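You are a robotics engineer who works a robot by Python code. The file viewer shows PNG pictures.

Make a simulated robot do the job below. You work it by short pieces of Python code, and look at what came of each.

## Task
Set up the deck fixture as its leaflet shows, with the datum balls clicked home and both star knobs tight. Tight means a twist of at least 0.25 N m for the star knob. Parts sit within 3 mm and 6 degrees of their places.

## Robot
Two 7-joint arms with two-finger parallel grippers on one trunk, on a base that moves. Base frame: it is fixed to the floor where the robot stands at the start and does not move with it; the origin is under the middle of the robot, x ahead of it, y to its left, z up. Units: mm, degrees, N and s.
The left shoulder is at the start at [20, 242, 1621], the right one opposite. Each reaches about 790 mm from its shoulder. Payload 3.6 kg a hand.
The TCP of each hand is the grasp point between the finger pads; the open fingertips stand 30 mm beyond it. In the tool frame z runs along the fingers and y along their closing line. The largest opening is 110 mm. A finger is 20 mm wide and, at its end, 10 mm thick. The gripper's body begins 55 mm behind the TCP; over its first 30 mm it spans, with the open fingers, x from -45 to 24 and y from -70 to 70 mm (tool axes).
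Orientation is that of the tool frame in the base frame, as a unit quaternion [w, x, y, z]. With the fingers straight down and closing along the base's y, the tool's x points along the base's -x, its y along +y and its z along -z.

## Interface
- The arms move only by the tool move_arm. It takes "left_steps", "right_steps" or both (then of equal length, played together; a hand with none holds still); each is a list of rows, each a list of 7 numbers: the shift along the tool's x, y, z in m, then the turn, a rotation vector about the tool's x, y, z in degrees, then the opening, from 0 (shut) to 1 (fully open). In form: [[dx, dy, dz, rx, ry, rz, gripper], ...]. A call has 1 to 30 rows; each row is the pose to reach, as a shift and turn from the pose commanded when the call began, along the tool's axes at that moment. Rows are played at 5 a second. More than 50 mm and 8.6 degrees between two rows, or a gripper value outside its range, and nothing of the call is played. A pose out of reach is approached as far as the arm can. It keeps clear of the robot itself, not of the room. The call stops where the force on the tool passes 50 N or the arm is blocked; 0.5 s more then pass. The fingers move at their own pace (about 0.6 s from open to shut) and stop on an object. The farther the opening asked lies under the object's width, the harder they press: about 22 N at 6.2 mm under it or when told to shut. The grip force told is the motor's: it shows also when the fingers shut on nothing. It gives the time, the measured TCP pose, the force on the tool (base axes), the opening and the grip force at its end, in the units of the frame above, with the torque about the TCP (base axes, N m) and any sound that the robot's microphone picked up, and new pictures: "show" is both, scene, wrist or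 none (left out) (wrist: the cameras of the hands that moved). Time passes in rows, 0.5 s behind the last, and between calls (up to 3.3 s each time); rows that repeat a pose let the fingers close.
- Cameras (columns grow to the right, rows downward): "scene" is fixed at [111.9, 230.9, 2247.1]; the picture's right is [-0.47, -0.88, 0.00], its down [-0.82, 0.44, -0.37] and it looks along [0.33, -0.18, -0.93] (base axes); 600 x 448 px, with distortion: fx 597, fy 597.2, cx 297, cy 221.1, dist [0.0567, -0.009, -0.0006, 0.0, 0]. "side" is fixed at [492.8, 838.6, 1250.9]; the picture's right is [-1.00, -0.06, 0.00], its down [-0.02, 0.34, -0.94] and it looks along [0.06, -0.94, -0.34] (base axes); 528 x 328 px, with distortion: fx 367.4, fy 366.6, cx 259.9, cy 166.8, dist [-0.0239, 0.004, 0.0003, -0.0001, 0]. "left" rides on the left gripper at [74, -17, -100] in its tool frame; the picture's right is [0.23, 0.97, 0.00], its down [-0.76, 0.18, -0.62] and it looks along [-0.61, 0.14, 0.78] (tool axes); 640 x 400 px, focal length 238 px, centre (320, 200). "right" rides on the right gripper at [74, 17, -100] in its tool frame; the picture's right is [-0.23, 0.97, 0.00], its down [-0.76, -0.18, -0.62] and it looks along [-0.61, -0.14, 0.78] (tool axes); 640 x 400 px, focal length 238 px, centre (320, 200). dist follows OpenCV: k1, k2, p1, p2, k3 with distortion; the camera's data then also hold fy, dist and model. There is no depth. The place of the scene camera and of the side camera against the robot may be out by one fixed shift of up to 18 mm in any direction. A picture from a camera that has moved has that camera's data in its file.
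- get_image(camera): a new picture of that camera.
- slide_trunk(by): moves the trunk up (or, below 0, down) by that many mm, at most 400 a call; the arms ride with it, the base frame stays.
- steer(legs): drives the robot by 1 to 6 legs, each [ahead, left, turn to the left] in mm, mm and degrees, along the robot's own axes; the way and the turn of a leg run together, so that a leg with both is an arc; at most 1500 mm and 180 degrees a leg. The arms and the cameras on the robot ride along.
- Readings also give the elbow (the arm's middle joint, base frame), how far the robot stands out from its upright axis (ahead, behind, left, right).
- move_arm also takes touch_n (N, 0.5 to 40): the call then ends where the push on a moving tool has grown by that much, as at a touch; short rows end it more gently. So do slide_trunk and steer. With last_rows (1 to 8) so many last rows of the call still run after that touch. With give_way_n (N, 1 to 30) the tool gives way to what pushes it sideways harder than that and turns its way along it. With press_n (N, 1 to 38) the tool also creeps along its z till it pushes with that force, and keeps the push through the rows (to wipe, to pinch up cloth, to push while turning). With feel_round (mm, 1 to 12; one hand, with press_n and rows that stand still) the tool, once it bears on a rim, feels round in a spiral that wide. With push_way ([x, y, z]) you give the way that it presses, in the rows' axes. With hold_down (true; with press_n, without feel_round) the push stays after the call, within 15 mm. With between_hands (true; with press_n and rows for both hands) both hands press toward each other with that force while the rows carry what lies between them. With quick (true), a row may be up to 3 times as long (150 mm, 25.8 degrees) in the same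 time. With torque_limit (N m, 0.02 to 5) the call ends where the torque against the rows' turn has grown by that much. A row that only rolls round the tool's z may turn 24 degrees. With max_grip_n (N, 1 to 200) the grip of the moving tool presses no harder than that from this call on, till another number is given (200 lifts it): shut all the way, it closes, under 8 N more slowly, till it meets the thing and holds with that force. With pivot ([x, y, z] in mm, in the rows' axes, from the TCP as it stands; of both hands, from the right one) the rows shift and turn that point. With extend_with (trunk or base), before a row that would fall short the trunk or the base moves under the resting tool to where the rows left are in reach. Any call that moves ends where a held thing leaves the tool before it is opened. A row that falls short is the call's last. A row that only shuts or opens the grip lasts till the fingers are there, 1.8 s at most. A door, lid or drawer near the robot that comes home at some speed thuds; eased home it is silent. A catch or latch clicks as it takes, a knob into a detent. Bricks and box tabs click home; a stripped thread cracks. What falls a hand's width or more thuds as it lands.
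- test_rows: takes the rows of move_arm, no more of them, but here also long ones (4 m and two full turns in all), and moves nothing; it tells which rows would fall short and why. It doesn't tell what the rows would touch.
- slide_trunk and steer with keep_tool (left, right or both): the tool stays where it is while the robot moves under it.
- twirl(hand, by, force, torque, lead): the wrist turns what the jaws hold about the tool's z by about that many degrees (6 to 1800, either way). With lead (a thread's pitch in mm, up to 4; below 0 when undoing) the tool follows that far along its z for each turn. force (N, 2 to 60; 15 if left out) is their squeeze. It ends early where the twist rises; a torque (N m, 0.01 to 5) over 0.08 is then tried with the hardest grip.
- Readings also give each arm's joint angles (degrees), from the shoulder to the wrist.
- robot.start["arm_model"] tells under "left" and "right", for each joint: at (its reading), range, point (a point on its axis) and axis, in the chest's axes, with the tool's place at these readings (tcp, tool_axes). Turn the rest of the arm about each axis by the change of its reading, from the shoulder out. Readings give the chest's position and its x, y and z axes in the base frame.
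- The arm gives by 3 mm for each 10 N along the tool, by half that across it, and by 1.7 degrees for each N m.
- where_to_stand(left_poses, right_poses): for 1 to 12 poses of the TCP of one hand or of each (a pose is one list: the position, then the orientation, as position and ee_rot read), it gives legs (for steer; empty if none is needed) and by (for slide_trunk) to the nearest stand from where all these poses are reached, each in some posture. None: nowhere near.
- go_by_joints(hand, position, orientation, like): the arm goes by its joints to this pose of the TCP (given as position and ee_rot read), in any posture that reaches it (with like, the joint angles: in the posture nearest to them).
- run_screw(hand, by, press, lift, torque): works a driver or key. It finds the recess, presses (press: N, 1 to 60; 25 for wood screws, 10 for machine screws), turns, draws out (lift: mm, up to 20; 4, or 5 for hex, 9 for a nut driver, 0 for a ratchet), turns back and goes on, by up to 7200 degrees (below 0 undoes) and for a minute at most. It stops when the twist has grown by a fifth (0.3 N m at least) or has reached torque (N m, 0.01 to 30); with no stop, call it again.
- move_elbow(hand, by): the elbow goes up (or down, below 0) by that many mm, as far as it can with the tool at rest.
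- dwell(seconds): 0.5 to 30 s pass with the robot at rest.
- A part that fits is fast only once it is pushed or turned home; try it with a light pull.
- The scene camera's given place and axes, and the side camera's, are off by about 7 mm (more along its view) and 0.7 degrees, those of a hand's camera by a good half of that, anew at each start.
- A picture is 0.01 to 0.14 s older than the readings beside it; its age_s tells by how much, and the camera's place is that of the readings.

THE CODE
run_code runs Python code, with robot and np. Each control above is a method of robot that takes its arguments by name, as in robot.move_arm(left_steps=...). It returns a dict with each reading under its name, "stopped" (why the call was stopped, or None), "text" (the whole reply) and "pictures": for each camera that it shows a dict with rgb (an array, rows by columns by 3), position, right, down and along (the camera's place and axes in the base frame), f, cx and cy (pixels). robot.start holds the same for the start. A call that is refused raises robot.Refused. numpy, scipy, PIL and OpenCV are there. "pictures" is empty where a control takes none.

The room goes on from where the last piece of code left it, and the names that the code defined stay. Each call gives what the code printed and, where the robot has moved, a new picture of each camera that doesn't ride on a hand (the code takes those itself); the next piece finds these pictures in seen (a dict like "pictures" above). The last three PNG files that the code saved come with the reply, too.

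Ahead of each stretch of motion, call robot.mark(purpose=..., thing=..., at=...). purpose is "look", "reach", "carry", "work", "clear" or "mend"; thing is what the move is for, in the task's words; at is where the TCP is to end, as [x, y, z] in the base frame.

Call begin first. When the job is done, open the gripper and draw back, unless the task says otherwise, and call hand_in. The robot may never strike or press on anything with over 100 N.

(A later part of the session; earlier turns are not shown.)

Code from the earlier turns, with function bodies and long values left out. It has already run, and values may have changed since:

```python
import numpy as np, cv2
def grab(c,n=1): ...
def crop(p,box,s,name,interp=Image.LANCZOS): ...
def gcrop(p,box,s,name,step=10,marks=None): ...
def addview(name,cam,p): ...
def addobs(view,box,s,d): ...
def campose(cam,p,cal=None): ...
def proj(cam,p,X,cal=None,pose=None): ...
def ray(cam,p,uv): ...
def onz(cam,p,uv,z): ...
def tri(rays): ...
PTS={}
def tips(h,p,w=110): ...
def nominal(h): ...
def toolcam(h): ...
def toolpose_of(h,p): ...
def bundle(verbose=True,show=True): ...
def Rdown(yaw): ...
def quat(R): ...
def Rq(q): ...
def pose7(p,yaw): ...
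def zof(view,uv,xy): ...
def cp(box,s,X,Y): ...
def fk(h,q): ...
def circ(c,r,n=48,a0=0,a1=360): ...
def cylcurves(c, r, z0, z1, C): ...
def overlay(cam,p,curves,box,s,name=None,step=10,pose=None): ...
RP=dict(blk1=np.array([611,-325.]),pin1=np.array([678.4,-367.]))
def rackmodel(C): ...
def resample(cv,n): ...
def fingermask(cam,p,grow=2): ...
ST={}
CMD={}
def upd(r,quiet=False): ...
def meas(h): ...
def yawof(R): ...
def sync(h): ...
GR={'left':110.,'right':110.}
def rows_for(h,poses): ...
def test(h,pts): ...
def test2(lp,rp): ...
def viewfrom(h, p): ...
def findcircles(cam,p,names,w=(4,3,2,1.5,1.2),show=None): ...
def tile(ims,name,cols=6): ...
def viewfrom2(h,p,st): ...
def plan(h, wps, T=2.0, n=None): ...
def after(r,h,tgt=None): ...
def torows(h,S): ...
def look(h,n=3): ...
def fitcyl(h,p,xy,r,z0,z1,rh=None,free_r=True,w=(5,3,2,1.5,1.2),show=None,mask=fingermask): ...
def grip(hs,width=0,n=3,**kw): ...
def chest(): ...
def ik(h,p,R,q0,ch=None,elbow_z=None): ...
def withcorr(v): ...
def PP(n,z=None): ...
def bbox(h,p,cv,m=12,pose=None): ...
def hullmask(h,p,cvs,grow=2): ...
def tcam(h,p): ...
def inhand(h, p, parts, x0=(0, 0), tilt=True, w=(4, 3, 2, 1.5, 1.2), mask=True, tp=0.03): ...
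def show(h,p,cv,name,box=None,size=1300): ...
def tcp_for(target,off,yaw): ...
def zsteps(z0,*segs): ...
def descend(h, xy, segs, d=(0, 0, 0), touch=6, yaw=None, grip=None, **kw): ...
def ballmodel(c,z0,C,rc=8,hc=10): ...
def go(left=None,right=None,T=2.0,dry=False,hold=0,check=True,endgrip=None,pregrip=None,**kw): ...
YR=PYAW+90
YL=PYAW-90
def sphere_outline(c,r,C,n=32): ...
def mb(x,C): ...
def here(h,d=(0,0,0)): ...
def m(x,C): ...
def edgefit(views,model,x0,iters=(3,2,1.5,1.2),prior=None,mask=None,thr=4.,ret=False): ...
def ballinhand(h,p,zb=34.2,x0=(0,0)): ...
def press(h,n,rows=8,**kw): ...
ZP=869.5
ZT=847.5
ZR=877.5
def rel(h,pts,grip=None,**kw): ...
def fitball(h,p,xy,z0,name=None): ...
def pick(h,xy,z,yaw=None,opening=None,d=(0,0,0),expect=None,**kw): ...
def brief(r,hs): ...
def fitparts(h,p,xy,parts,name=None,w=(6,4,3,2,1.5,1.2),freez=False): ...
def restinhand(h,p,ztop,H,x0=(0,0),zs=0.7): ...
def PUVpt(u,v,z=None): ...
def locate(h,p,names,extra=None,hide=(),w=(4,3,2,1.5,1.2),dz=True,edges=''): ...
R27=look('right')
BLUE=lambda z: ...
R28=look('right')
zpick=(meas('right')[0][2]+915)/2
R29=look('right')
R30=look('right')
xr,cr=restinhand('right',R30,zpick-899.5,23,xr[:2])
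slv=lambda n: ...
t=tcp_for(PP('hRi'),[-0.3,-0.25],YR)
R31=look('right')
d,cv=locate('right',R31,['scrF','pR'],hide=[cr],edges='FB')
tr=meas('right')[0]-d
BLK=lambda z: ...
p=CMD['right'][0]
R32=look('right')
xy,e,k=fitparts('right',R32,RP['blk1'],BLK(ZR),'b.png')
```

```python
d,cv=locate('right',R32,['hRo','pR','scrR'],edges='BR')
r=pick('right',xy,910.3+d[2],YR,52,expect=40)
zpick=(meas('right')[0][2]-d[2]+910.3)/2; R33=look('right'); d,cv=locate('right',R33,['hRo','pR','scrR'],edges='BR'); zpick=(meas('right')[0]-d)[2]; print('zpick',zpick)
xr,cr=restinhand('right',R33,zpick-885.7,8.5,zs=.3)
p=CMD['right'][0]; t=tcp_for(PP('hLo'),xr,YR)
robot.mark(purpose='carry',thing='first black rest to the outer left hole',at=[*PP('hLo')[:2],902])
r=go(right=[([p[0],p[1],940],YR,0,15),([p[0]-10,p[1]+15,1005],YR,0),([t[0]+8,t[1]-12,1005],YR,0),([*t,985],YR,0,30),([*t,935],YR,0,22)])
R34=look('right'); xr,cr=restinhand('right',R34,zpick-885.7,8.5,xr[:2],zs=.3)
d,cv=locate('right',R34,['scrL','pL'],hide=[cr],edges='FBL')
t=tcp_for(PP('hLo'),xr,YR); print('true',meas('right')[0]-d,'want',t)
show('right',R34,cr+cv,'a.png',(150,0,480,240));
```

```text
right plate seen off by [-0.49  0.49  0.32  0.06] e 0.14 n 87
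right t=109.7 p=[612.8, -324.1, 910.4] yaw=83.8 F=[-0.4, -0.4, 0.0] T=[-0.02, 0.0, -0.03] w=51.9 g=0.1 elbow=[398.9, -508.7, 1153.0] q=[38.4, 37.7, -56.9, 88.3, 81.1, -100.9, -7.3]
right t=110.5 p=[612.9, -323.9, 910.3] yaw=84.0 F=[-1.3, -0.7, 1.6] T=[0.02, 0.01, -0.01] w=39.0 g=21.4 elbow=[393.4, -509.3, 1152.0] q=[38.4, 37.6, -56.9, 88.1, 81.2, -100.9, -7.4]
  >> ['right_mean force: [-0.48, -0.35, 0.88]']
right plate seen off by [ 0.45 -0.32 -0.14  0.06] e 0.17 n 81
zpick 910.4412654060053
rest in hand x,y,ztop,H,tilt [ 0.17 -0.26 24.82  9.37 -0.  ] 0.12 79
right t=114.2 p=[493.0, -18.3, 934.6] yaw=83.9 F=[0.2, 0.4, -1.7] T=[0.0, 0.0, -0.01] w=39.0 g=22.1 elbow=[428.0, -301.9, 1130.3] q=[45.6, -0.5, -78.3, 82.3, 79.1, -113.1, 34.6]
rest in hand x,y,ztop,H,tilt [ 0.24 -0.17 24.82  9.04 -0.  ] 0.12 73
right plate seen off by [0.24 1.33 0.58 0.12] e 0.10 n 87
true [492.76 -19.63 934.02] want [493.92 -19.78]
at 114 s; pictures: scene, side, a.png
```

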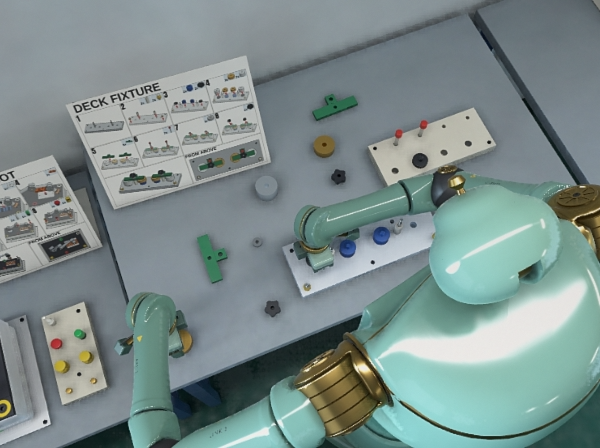

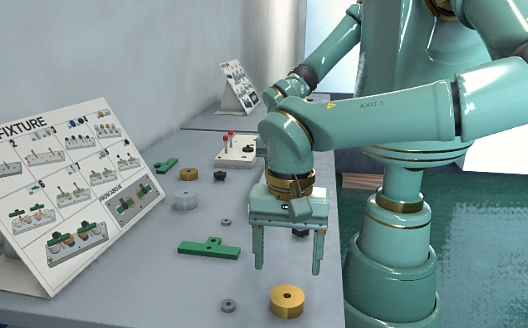

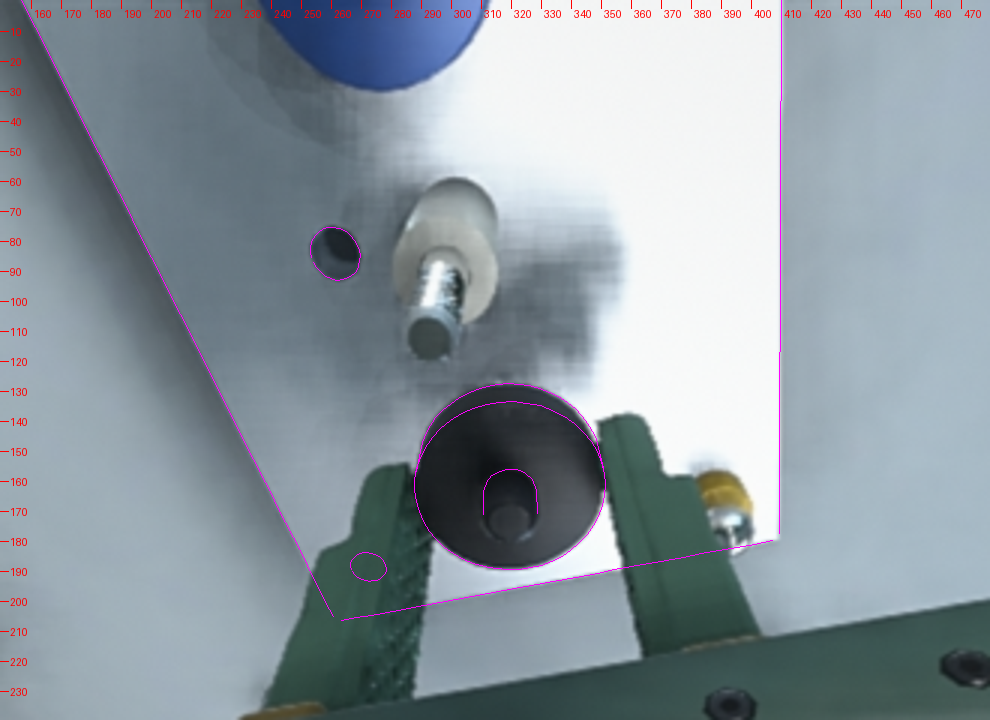

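```python
r=descend('right',t+[0.1,0.2],[(926,3.5),(911,2.5),(906,4),(899.3,1.5)],d,touch=7)
R35=look('right'); d,cv=locate('right',R35,['scrL','pL'],hide=[[c+(R35['tcp']-R34['tcp']) for c in cr]],edges='FBL'); tr=meas('right')[0]-d; print('true',tr,'want',t)
assert abs(tr[2]-902.1)<1.6
p=CMD['right'][0]
robot.mark(purpose='reach',thing='second black rest',at=[604,-393,910])
r=go(right=[([p[0],p[1],985],YR,56,32),([p[0]+25,p[1]-30,990],YR,56),([600,-375,982],YR,56),([*RP['blk2'],970],YR,56,30),([*RP['blk2'],945],YR,56,20)],pregrip=54)
R36=look('right'); xy,e,k=fitparts('right',R36,RP['blk2'],BLK(ZR),'b.png')
d,cv=locate('right',R36,['hRo','pR','scrR'],edges='BR')
assert np.linalg.norm(xy-RP['blk2'])<4 and e<0.3 and k>60
crop(R36,(0,0,640,300),2.5,'a.png');
```

```text
right t=118.2 p=[494.2, -17.7, 902.3] yaw=83.5 F=[-1.3, -0.5, -1.0] T=[-0.02, 0.05, -0.01] w=39.0 g=21.6 elbow=[418.1, -296.4, 1123.6] q=[43.7, -1.9, -79.1, 76.0, 74.3, -107.0, 29.5]
  >> ["stopped in row 16 (right hand): the force on the tool changed by as much as was asked; the commanded pose now lies on the row's line, as far along as the tool got"]
right plate seen off by [-0.06  1.31 -0.28  0.09] e 0.12 n 81
true [494.26 -19.01 902.58] want [493.92 -19.78]
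right t=122.3 p=[604.0, -392.5, 945.2] yaw=84.0 F=[-0.1, -0.1, 0.3] T=[0.01, -0.03, -0.01] w=56.3 g=0.0 elbow=[373.6, -565.1, 1182.5] q=[37.4, 49.8, -54.0, 95.0, 87.7, -99.9, -12.1]
part at [ 603.68 -391.57   -0.  ] off [-0.12  1.33] e 0.08 n 106
right plate seen off by [-0.48  1.83  0.08  0.01] e 0.15 n 50
at 122 s; pictures: scene, side, b.png, a.png
```

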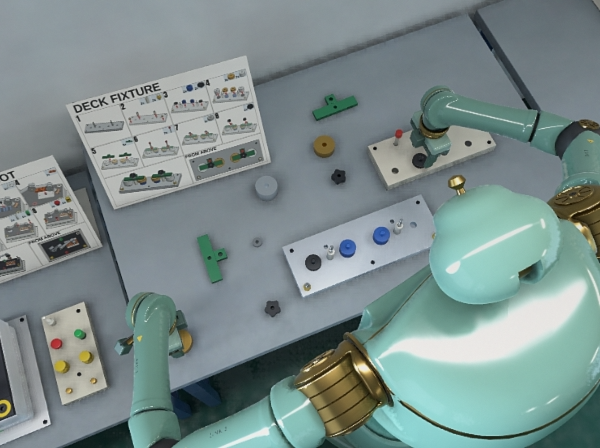

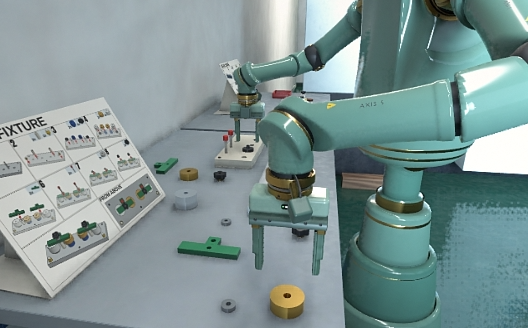

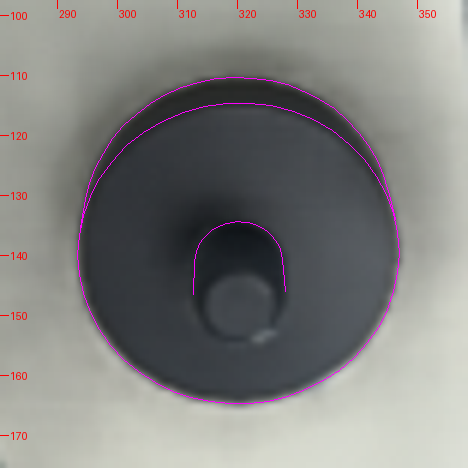

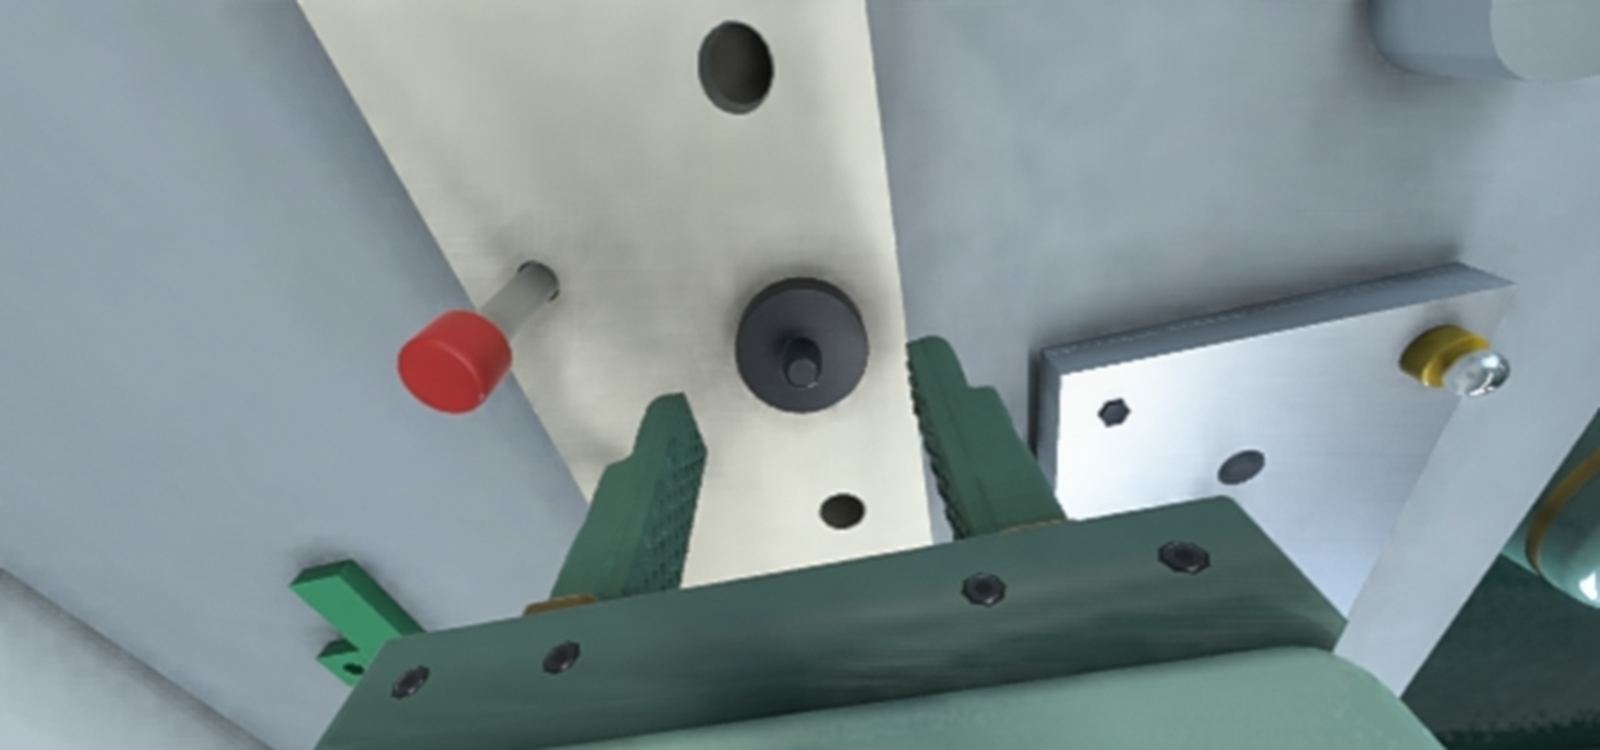

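```python
r=pick('right',xy,910.3+d[2],YR,52,expect=40)
R37=look('right'); d,cv=locate('right',R37,['hRo','scrR'],edges='BR'); zpick=((meas('right')[0]-d)[2]+910.3)/2; print('zpick',zpick)
xr,cr=restinhand('right',R37,zpick-885.7,8.5,zs=.3)
p=CMD['right'][0]; t=tcp_for(PP('hRo'),xr,YR)
robot.mark(purpose='carry',thing='second black rest to the outer right hole',at=[*PP('hRo')[:2],902])
r=go(right=[([p[0],p[1],940],YR,0,15),([p[0]-15,p[1]+10,965],YR,0),([t[0]+10,t[1]-8,965],YR,0),([*t,955],YR,0,25),([*t,936],YR,0,18)])
R38=look('right'); xr,cr=restinhand('right',R38,zpick-885.7,8.5,xr[:2],zs=.3)
d,cv=locate('right',R38,['scrR'],hide=[cr],edges='FBR')
t=tcp_for(PP('hRo'),xr,YR); print('true',meas('right')[0]-d,'want',t)
show('right',R38,cr+cv,'a.png',(150,0,480,240));
```

```text
right t=124.8 p=[603.9, -392.8, 910.7] yaw=84.0 F=[0.8, -0.2, 2.9] T=[0.01, 0.06, -0.01] w=52.0 g=0.0 elbow=[373.5, -551.1, 1168.4] q=[35.2, 46.8, -54.4, 89.5, 82.9, -94.8, -16.4]
right t=125.7 p=[603.6, -393.0, 910.8] yaw=84.0 F=[-0.6, 0.6, 2.7] T=[-0.03, 0.0, 0.0] w=39.1 g=21.6 elbow=[371.2, -551.8, 1172.4] q=[35.3, 46.8, -54.4, 89.4, 83.2, -95.0, -16.5]
  >> ['right_mean force: [-0.43, 0.42, 3.43]']
right plate seen off by [-0.91  0.76 -0.07  0.05] e 0.15 n 47
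zpick 910.5829562078775
rest in hand x,y,ztop,H,tilt [-0.11 -0.37 24.92  9.62 -0.  ] 0.11 83
right t=128.0 p=[465.4, -289.5, 932.7] yaw=83.7 F=[0.3, 0.1, -0.9] T=[-0.03, -0.02, 0.03] w=39.1 g=22.0 elbow=[342.1, -553.0, 1152.3] q=[28.2, 46.9, -64.0, 121.2, 77.2, -107.4, 20.2]
rest in hand x,y,ztop,H,tilt [-0.01 -0.34 24.99  9.14  0.  ] 0.13 77
right plate seen off by [ 0.37  0.22 -0.79  0.09] e 0.08 n 83
true [ 465.03 -289.72  933.49] want [ 464.38 -288.4 ]
at 128 s; pictures: scene, side, a.png
```

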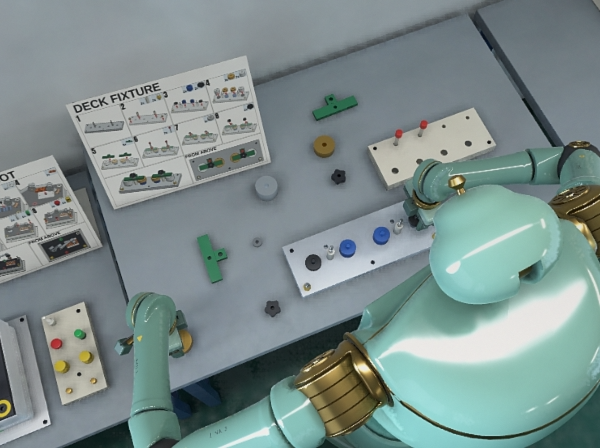

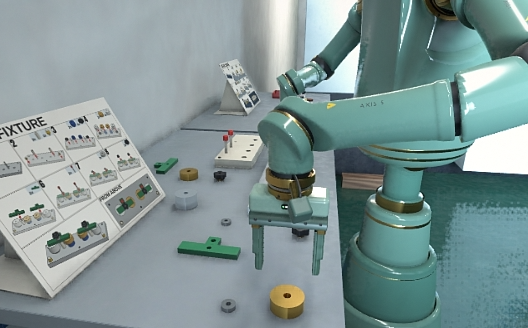

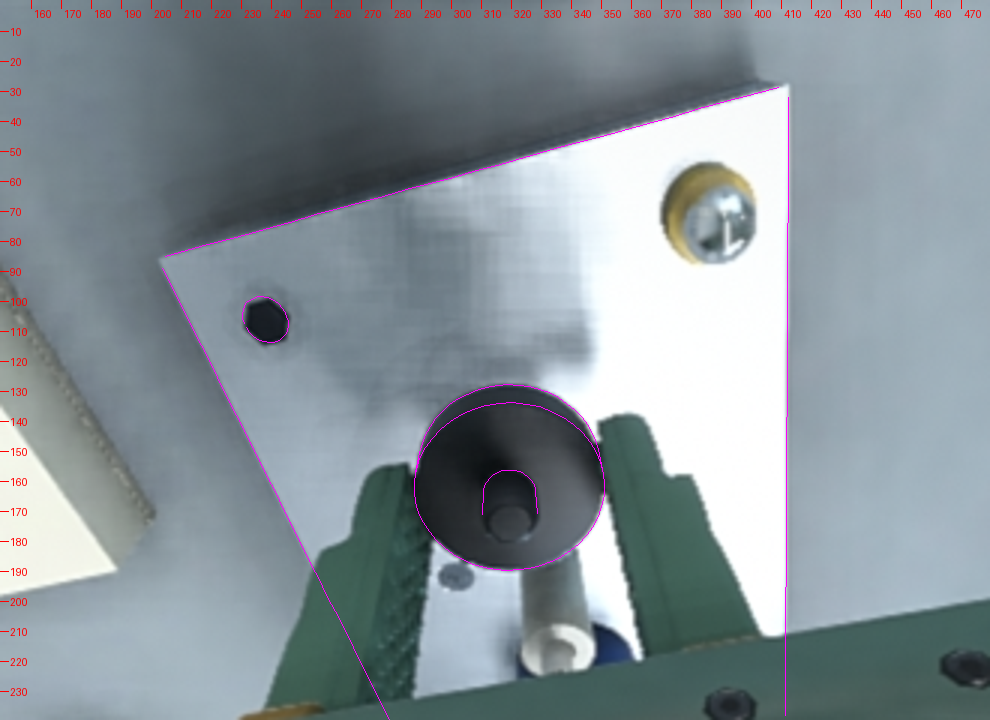

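```python
TIP=32.8
r=descend('right',t+[0.1,0.2],[(926,3.5),(911,2.5),(906,4),(899.8,1.5)],d,touch=7)
R39=look('right'); d,cv=locate('right',R39,['scrR'],hide=[[c+(R39['tcp']-R38['tcp']) for c in cr]],edges='FBR'); tr=meas('right')[0]-d; print('true',tr,'want',t)
L10=look('left')
GOLD=lambda z,H=22:[(28,z,z+H,'all'),(6,z+H,z+H,'top')]
xy,e,k=fitparts('left',L10,PTS['goldL'],GOLD(ZT),'b.png'); fitparts('left',L10,xy,GOLD(ZT),freez=True)
crop(L10,(0,0,640,300),2.5,'a.png');
```

```text
right t=131.4 p=[464.9, -286.7, 901.8] yaw=83.7 F=[-0.8, -1.3, 5.4] T=[0.0, 0.15, 0.03] w=39.1 g=22.1 elbow=[337.7, -545.0, 1140.7] q=[25.8, 44.9, -64.8, 115.9, 71.6, -102.1, 15.6]
right plate seen off by [ 0.19  1.43 -0.34  0.04] e 0.07 n 75
true [ 464.71 -288.13  902.14] want [ 464.38 -288.4 ]
part at [476.3  342.27  -0.  ] off [ 0.49 -1.8 ] e 0.17 n 111
part at [476.35 341.89  -1.16] off [ 0.05 -0.38] e 0.13 n 120
at 131 s; pictures: scene, side, b.png, a.png
```

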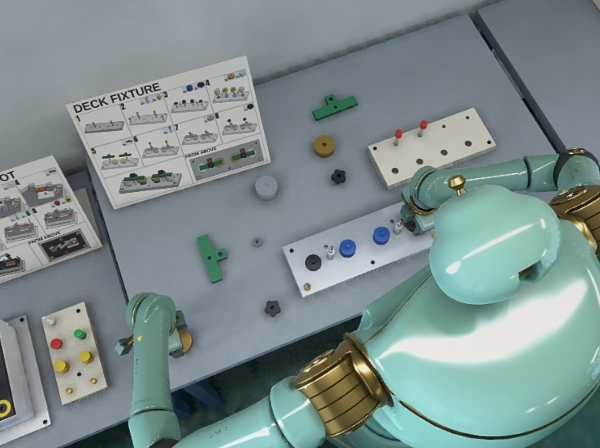

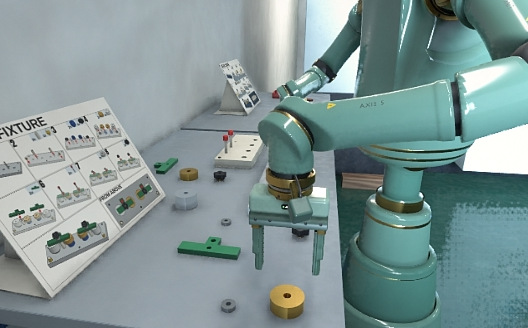

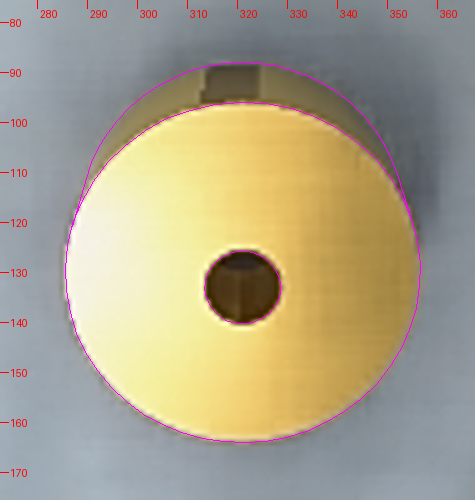

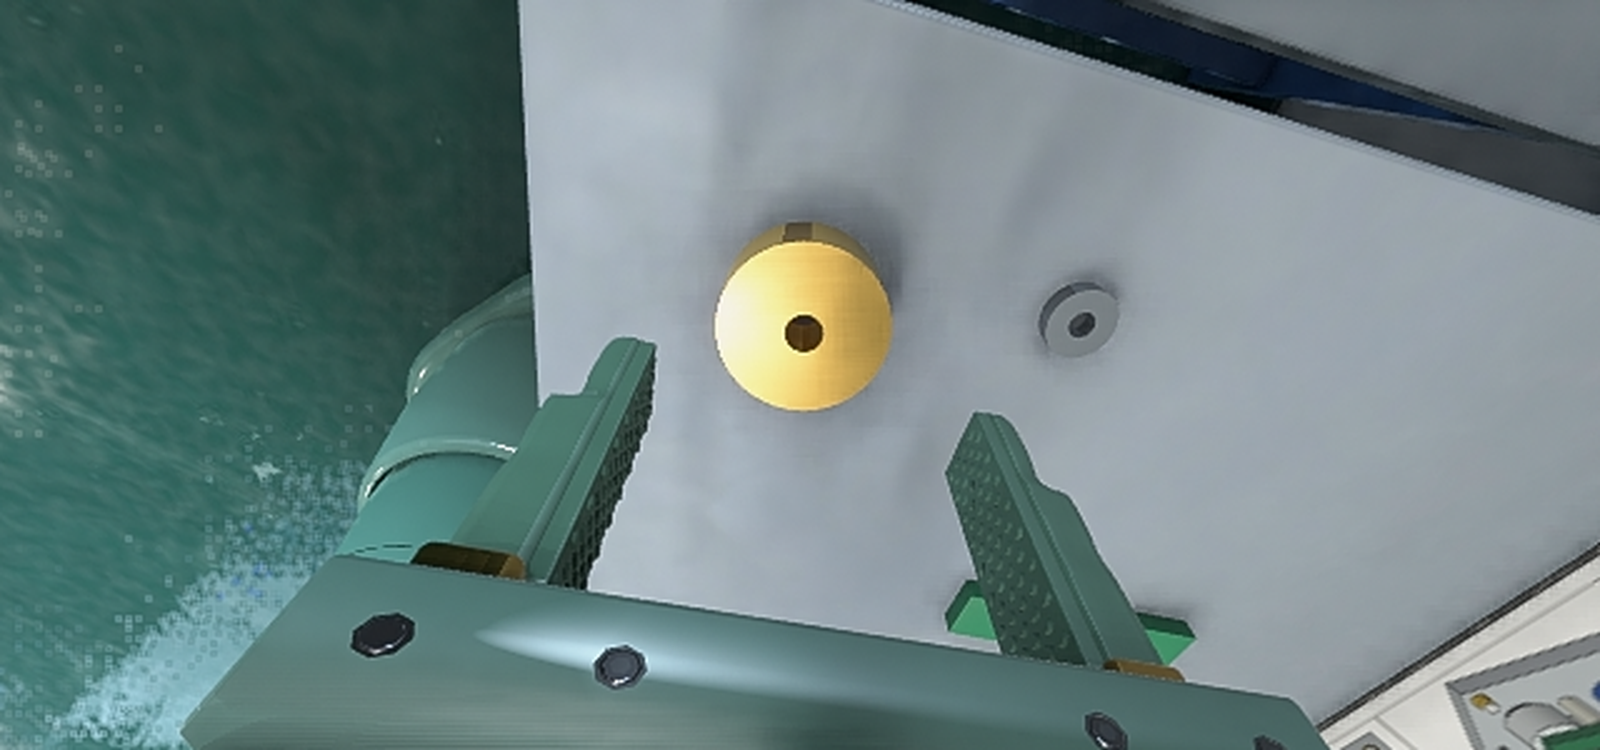

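```python
p=CMD['right'][0]; gl=np.array([476.3,342.1]); here('left')
robot.mark(purpose='reach',thing='brass disc and silver disc',at=[408,-426,892])
r=go(right=[([p[0],p[1],945],YR,60,28),([p[0]-15,p[1]-35,962],YR,72),([408,-426,955],YR,76),([408,-426,940],YR,76,20)],left=[([*gl,925],YL,76,10)],pregrip={'right':54})
R40=look('right'); sr,e,k=fitparts('right',R40,PTS['silverR'],GOLD(ZT,36),'b.png'); fitparts('right',R40,sr,GOLD(ZT,36),freez=True)
L11=look('left'); gl,e2,k2=fitparts('left',L11,gl,GOLD(ZT),'c.png'); fitparts('left',L11,gl,GOLD(ZT),freez=True)
crop(R40,(0,0,640,300),2.5,'a.png');
```

```text
left t=134.3 p=[475.8, 343.3, 927.1] yaw=-96.3 F=[0.0, -0.1, -0.6] T=[-0.01, 0.0, 0.02] w=76.2 g=0.1 elbow=[207.9, 400.7, 1206.5] q=[15.4, 63.0, -36.0, 97.3, 86.0, -88.6, -52.0]
right t=134.3 p=[408.2, -426.2, 937.7] yaw=83.7 F=[0.7, 0.3, 0.0] T=[0.03, -0.03, 0.0] w=75.8 g=0.0 elbow=[276.0, -647.6, 1261.9] q=[14.5, 76.4, -60.1, 130.0, 68.2, -78.2, 1.9]
part at [ 407.71 -424.8    -0.  ] off [-0.01  0.77] e 0.10 n 108
part at [ 407.72 -424.76   -0.11] off [0.01 0.04] e 0.10 n 109
part at [475.39 342.87   0.  ] off [-0.91  0.77] e 0.23 n 107
part at [475.33 343.18   0.83] off [-0.06  0.31] e 0.14 n 115
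at 134 s; pictures: scene, side, b.png, c.png, a.png
```

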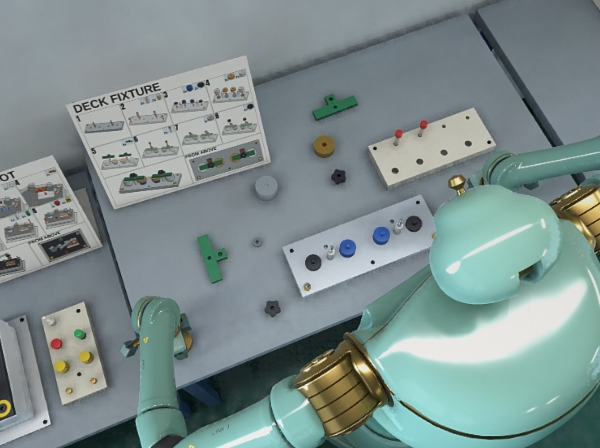

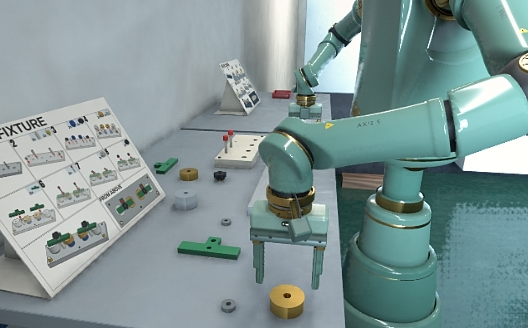

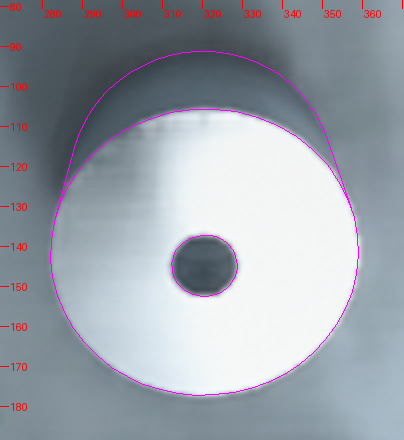

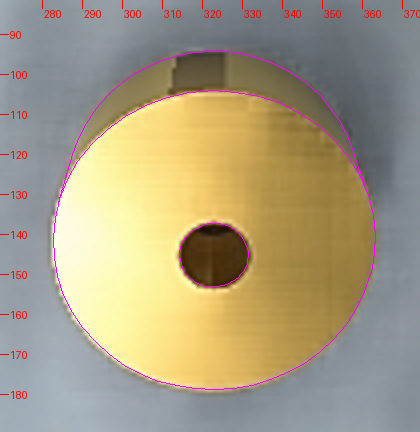

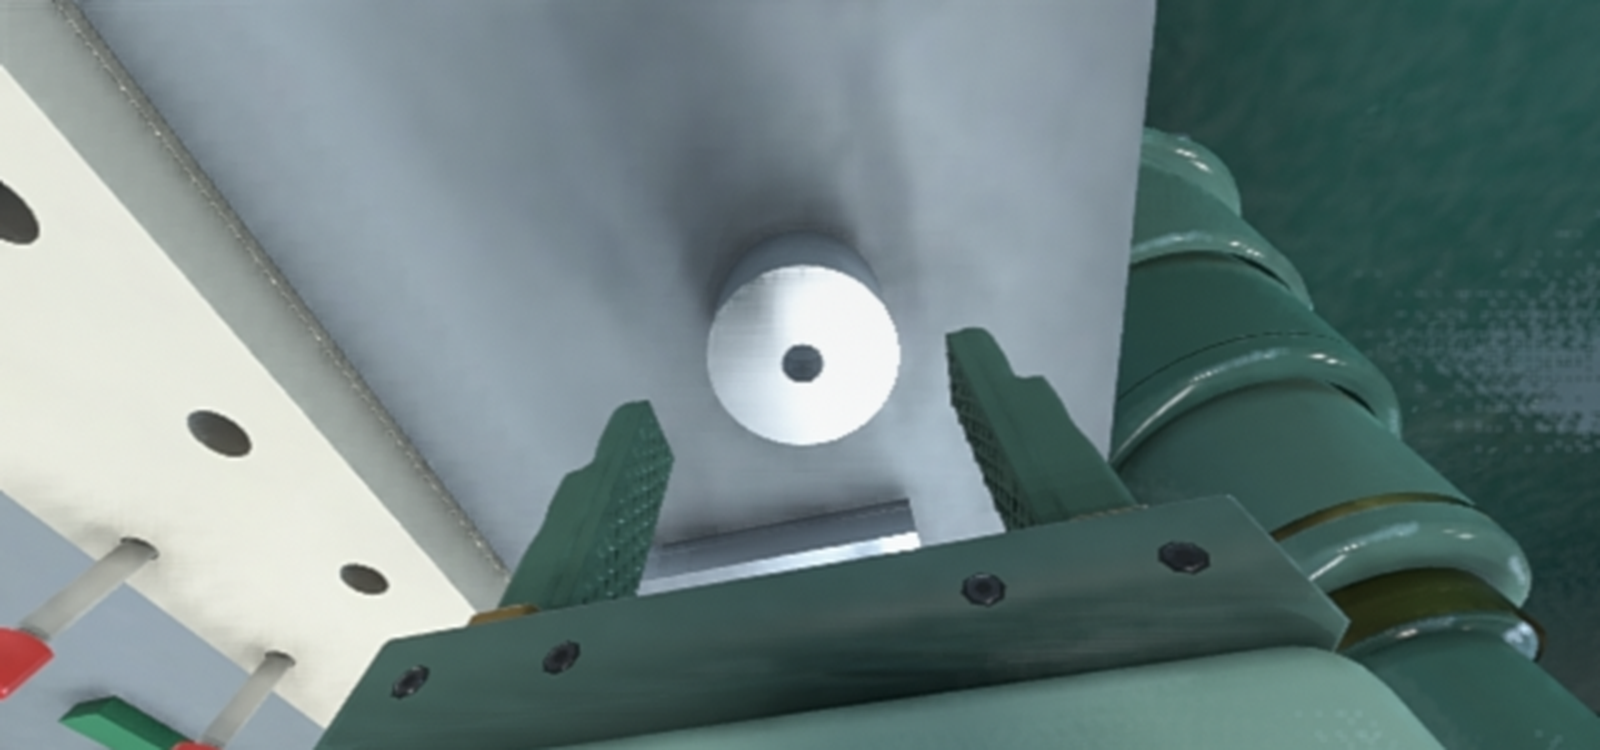

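```python
def pick2(tg,expect):
    S={}
    for h,(xy,z,yaw,op) in tg.items():
        here(h); z0=CMD[h][0][2]; zs=[z0-8]+list(np.linspace(z0-8,z+4,4)[1:])+[z+2,z]
        S[h]=np.array([[xy[0],xy[1],zz,yaw,op] for zz in zs])
    r=upd(robot.move_arm(**{h+'_steps':torows(h,S[h]) for h in S},touch_n=8))
    for h in S: GR[h]=S[h][-1][4]; after(r,h,S[h][-1])
    brief(r,list(S))
    if r['stopped']: raise Exception('touched')
    r=grip(list(S),0,2)
    for h in S: assert expect[h]-4<r[h+'_width']<expect[h]+1.5
    return r
def discinhand(h,p,ztop,H,x0=(0,0),zs=1.0):
    q=tcam(h,p)
    def m(x,C):
        cv=cylcurves(x[:2],28,x[2]+H,x[2],C)+[circ([x[0],x[1],x[2]],6,24)]
        return [c+np.stack([x[3]*(x[2]+H-c[:,2]),0*c[:,0],0*c[:,0]],1) for c in cv]
    x,e,k=edgefit([(h,q,None)],m,[*x0,ztop,0],prior=[10,3,zs,.01],mask=lambda c,pp:fingermask(c,pp,1),ret=True,iters=(5,4,3,2,1.5,1.2))
    print(h,'disc in hand x,y,ztop',x[:3],'tilt %.2f'%np.degrees(x[3]),e.round(2),k); return x,[p['tcp']+c@p['Rt'].T for c in m(x,campose(h,q)[0])]
r=pick2({'left':([475.35,343.1],887.1,YL,72),'right':(sr,892.3,YR,72)},{'left':56,'right':56})
L12=look('left'); R41=look('right')
xl,cl=discinhand('left',L12,16.8,22); xr,cr=discinhand('right',R41,8.8,36)
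pl=CMD['left'][0]; pr=CMD['right'][0]; tl=tcp_for(PP('hLi'),xl,YL); tr=tcp_for(PP('hRo'),xr,YR)
robot.mark(purpose='carry',thing='brass disc onto the blue rest, silver disc onto the black rest',at=[*tl,930])
r=go(left=[([pl[0],pl[1]-5,930],YL,0,25),([pl[0],pl[1]-90,1002],YL,0),([tl[0],tl[1]+5,1004],YL,0),([*tl,985],YL,0,20),([*tl,952],YL,0,18)],
     right=[([pr[0],pr[1],950],YR,0,25),([pr[0]+10,pr[1]+25,966],YR,0),([tr[0]-3,tr[1]-8,966],YR,0),([*tr,944],YR,0,18)])
L13=look('left'); R42=look('right')
xl,cl=discinhand('left',L13,xl[2],22,xl[:2]); xr,cr=discinhand('right',R42,xr[2],36,xr[:2])
dl,cvl=locate('left',L13,['pL','scrF'],hide=[cl],edges='FB'); dr,cvr=locate('right',R42,['scrR'],hide=[cr],edges='FBR')
tl=tcp_for(PP('hLi'),xl,YL); tr=tcp_for(PP('hRo'),xr,YR); print(meas('left')[0]-dl,tl,meas('right')[0]-dr,tr)
show('left',L13,cl+cvl,'a.png',(160,0,490,240)); show('right',R42,cr+cvr,'b.png',(150,0,480,240));
```

```text
left t=136.8 p=[474.8, 341.6, 886.5] yaw=-96.2 F=[0.3, -0.3, 0.4] T=[-0.03, 0.01, 0.01] w=72.0 g=0.0 elbow=[208.7, 391.0, 1184.1] q=[14.7, 58.3, -37.2, 90.6, 81.7, -84.4, -56.7]
right t=136.8 p=[407.3, -425.0, 893.1] yaw=83.7 F=[1.2, 0.3, 0.0] T=[0.0, 0.0, -0.02] w=71.7 g=0.1 elbow=[274.4, -633.6, 1228.9] q=[12.1, 70.9, -61.8, 122.4, 62.5, -74.3, -0.8]
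left t=138.1 p=[474.2, 341.6, 886.6] yaw=-96.2 F=[0.1, -0.4, 0.2] T=[-0.02, 0.0, -0.01] w=55.0 g=22.5 elbow=[208.7, 391.0, 1184.1] q=[14.6, 58.3, -37.2, 90.7, 81.7, -84.3, -56.7]
right t=138.1 p=[407.7, -424.8, 892.9] yaw=83.7 F=[-0.8, 0.8, 0.2] T=[0.02, -0.03, 0.01] w=55.7 g=22.2 elbow=[274.4, -633.6, 1228.9] q=[12.2, 70.9, -61.8, 122.3, 62.6, -74.4, -0.9]
  >> ['left_mean force: [-0.1, -0.01, -0.07]', 'right_mean force: [-0.41, -0.19, 0.54]']
left disc in hand x,y,ztop [ 0.98  0.16 16.7 ] tilt -0.41 0.16 98
right disc in hand x,y,ztop [-0.92 -0.16  9.13] tilt 0.49 0.16 68
left t=142.2 p=[487.2, -110.4, 952.7] yaw=-96.2 F=[-0.4, -1.2, -5.2] T=[-0.04, -0.01, -0.02] w=55.0 g=22.2 elbow=[371.3, 154.6, 1113.1] q=[40.4, 6.7, -72.1, 95.7, 82.3, -124.4, 17.7]
right t=142.2 p=[464.2, -290.5, 944.7] yaw=84.0 F=[-0.4, -0.2, -2.6] T=[0.02, -0.01, 0.02] w=55.7 g=21.5 elbow=[347.8, -554.4, 1156.4] q=[29.5, 47.6, -64.3, 123.1, 79.3, -109.6, 22.0]
left disc in hand x,y,ztop [ 0.85  0.2  16.83] tilt -0.39 0.2 76
right disc in hand x,y,ztop [-0.87 -0.22  9.33] tilt 0.06 0.18 72
left plate seen off by [ 0.71 -0.55 -0.55  0.01] e 0.11 n 87
right plate seen off by [-0.04 -0.06  0.68  0.04] e 0.07 n 76
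[ 486.49 -109.85  953.25] [ 483.99 -110.33] [ 464.24 -290.44  944.02] [ 464.41 -289.28]
at 142 s; pictures: scene, side, a.png, b.png
```

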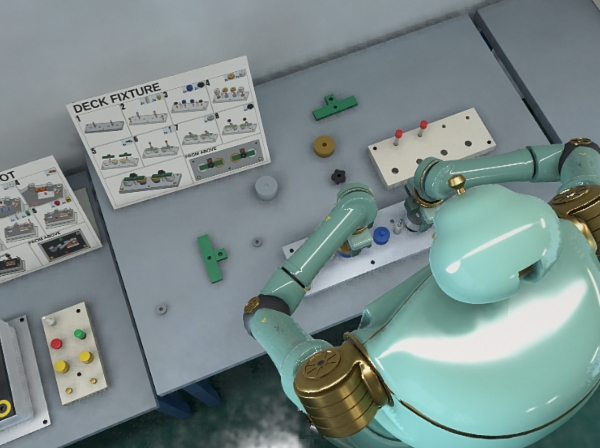

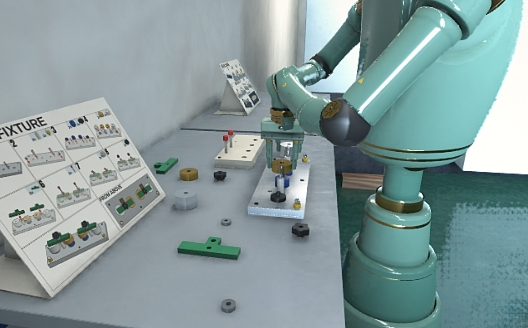

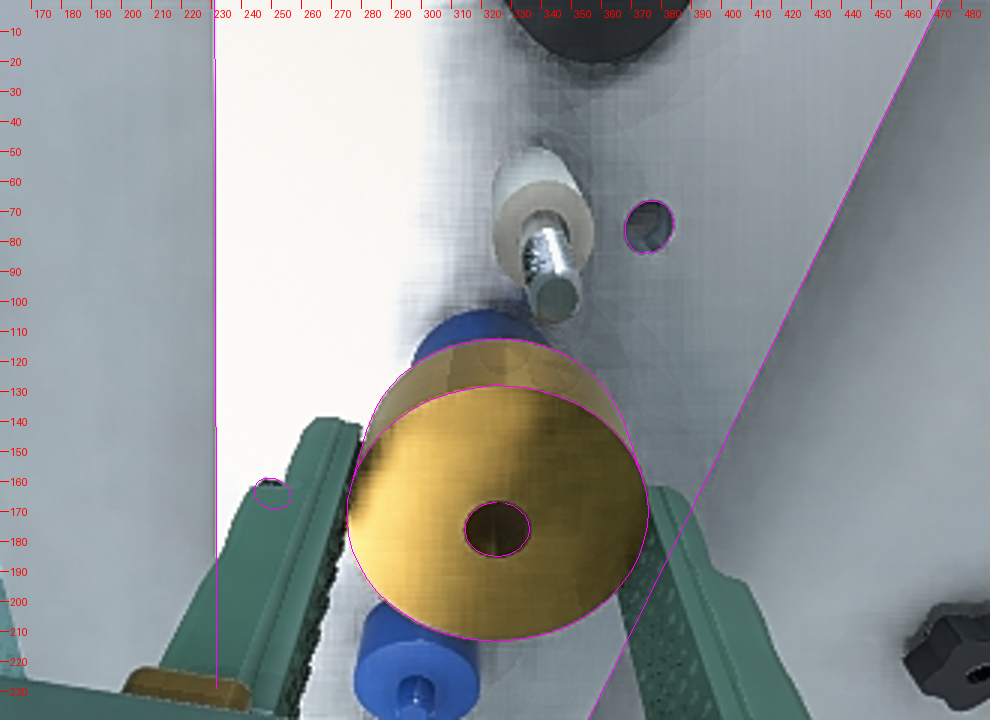

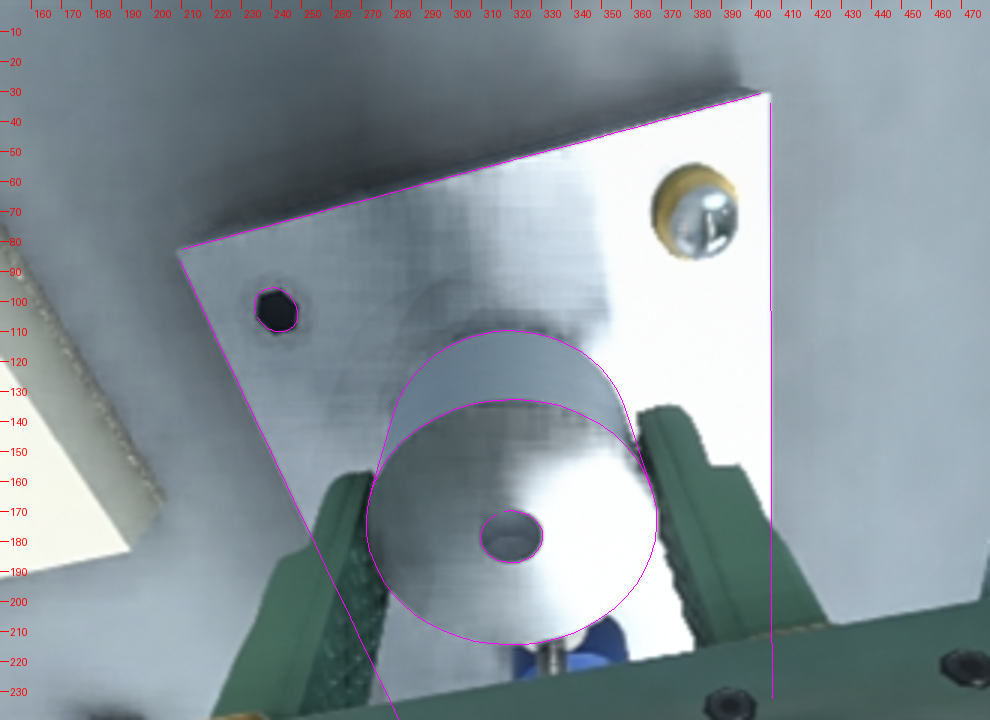

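```python
r=descend('left',tl,[(945,3),(935,2.2),(927,1.6)],dl,touch=9)
L14=look('left'); xl2,cl=discinhand('left',L14,xl[2],22,xl[:2]); dl,cvl=locate('left',L14,['pL','scrF'],hide=[cl],edges='FB'); print('true',meas('left')[0]-dl,tl)
r=descend('right',tr,[(937,3),(927,2.2),(919.8,1.6)],dr,touch=8)
R43=look('right'); xr2,cr=discinhand('right',R43,xr[2],36,xr[:2]); dr,cvr=locate('right',R43,['scrR'],hide=[cr],edges='FBR'); print('true',meas('right')[0]-dr,tr)
gcrop(grab('side',3),(250,130,320,225),10,'a.png',5);
```

```text
left t=144.1 p=[482.0, -110.8, 942.3] yaw=-96.2 F=[-1.1, 0.0, -4.6] T=[-0.02, 0.04, -0.01] w=55.0 g=21.6 elbow=[368.6, 153.4, 1111.3] q=[39.7, 6.4, -72.8, 94.3, 80.7, -123.2, 16.7]
  >> ["stopped in row 7 (left hand): the force on the tool changed by as much as was asked; the commanded pose now lies on the row's line, as far along as the tool got"]
left disc in hand x,y,ztop [ 0.87  0.23 16.79] tilt -0.41 0.16 81
left plate seen off by [-1.87 -1.01 -0.26 -0.02] e 0.11 n 84
true [ 483.87 -109.79  942.56] [ 483.99 -110.33]
right t=147.3 p=[464.0, -288.0, 925.6] yaw=84.0 F=[-0.5, -0.2, -1.2] T=[0.02, -0.05, 0.03] w=55.7 g=21.5 elbow=[343.5, -548.7, 1149.6] q=[27.9, 46.3, -64.8, 119.9, 75.7, -106.5, 19.2]
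  >> ["stopped in row 13 (right hand): the force on the tool changed by as much as was asked; the commanded pose now lies on the row's line, as far along as the tool got"]
right disc in hand x,y,ztop [-0.78 -0.19  9.37] tilt -0.14 0.18 65
right plate seen off by [-0.53  0.94  0.7  -0.01] e 0.12 n 73
true [ 464.53 -288.94  924.9 ] [ 464.41 -289.28]
at 147 s; pictures: scene, side, a.png
```

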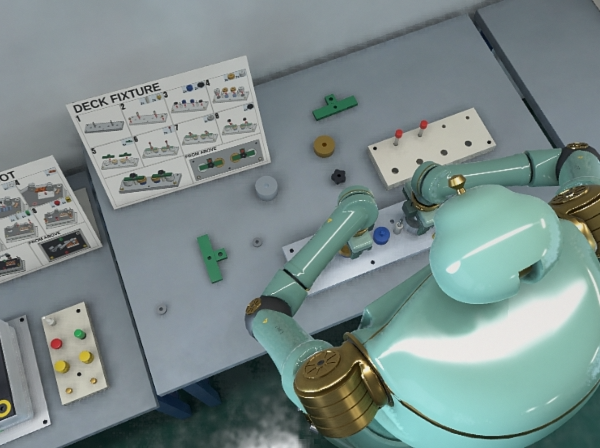

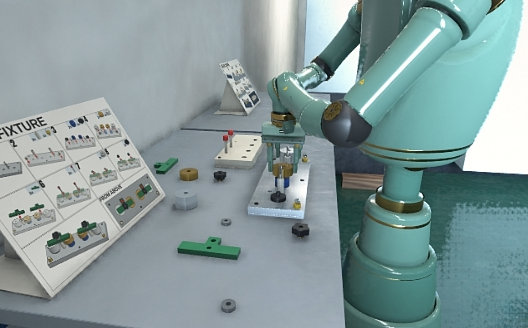

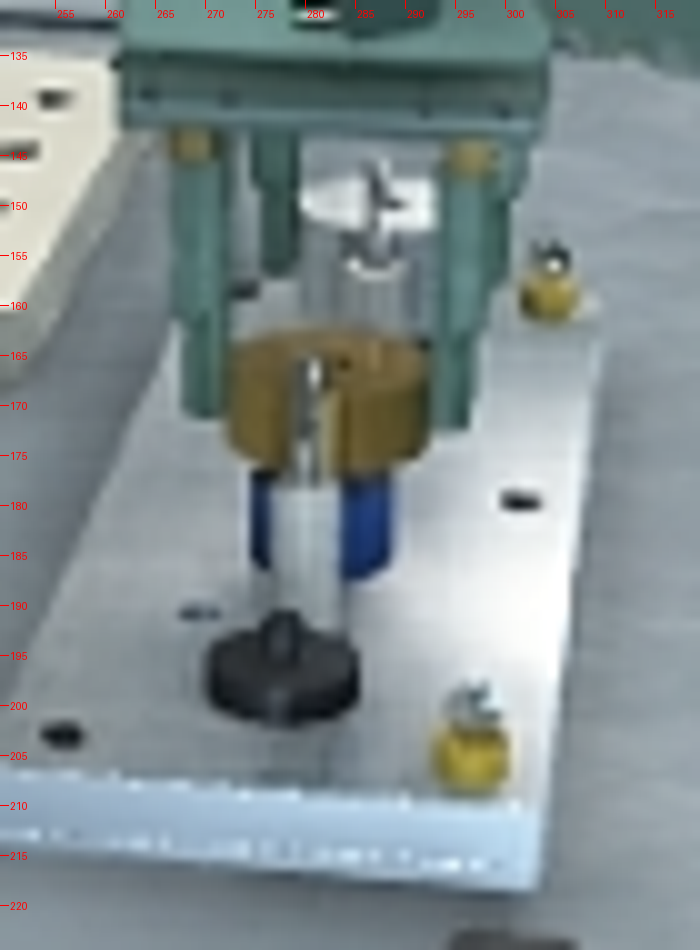

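```python
r=descend('left',tl+[0.1,-0.1],[(939,1.2),(929,2)],dl,touch=11)
L15=look('left'); xl2,cl=discinhand('left',L15,xl[2],22,xl[:2]); dl,cvl=locate('left',L15,['pL','scrF'],hide=[cl],edges='FB'); print('true',meas('left')[0]-dl,tl)
print(ST['right_wrist_force'])
gcrop(grab('side',3),(250,130,320,225),10,'a.png',5);
```

```text
left t=149.4 p=[483.2, -111.2, 932.7] yaw=-96.2 F=[0.9, 0.7, 3.0] T=[-0.06, 0.11, 0.03] w=55.0 g=22.6 elbow=[363.5, 151.8, 1107.0] q=[38.7, 6.4, -73.0, 92.9, 77.7, -120.1, 14.1]
left disc in hand x,y,ztop [ 0.83  0.2  16.83] tilt -0.30 0.15 77
left plate seen off by [-0.86 -1.14  0.88 -0.  ] e 0.13 n 82
true [ 484.06 -110.06  931.82] [ 483.99 -110.33]
[-0.3, 0.3, -2.0]
at 149 s; pictures: scene, side, a.png
```

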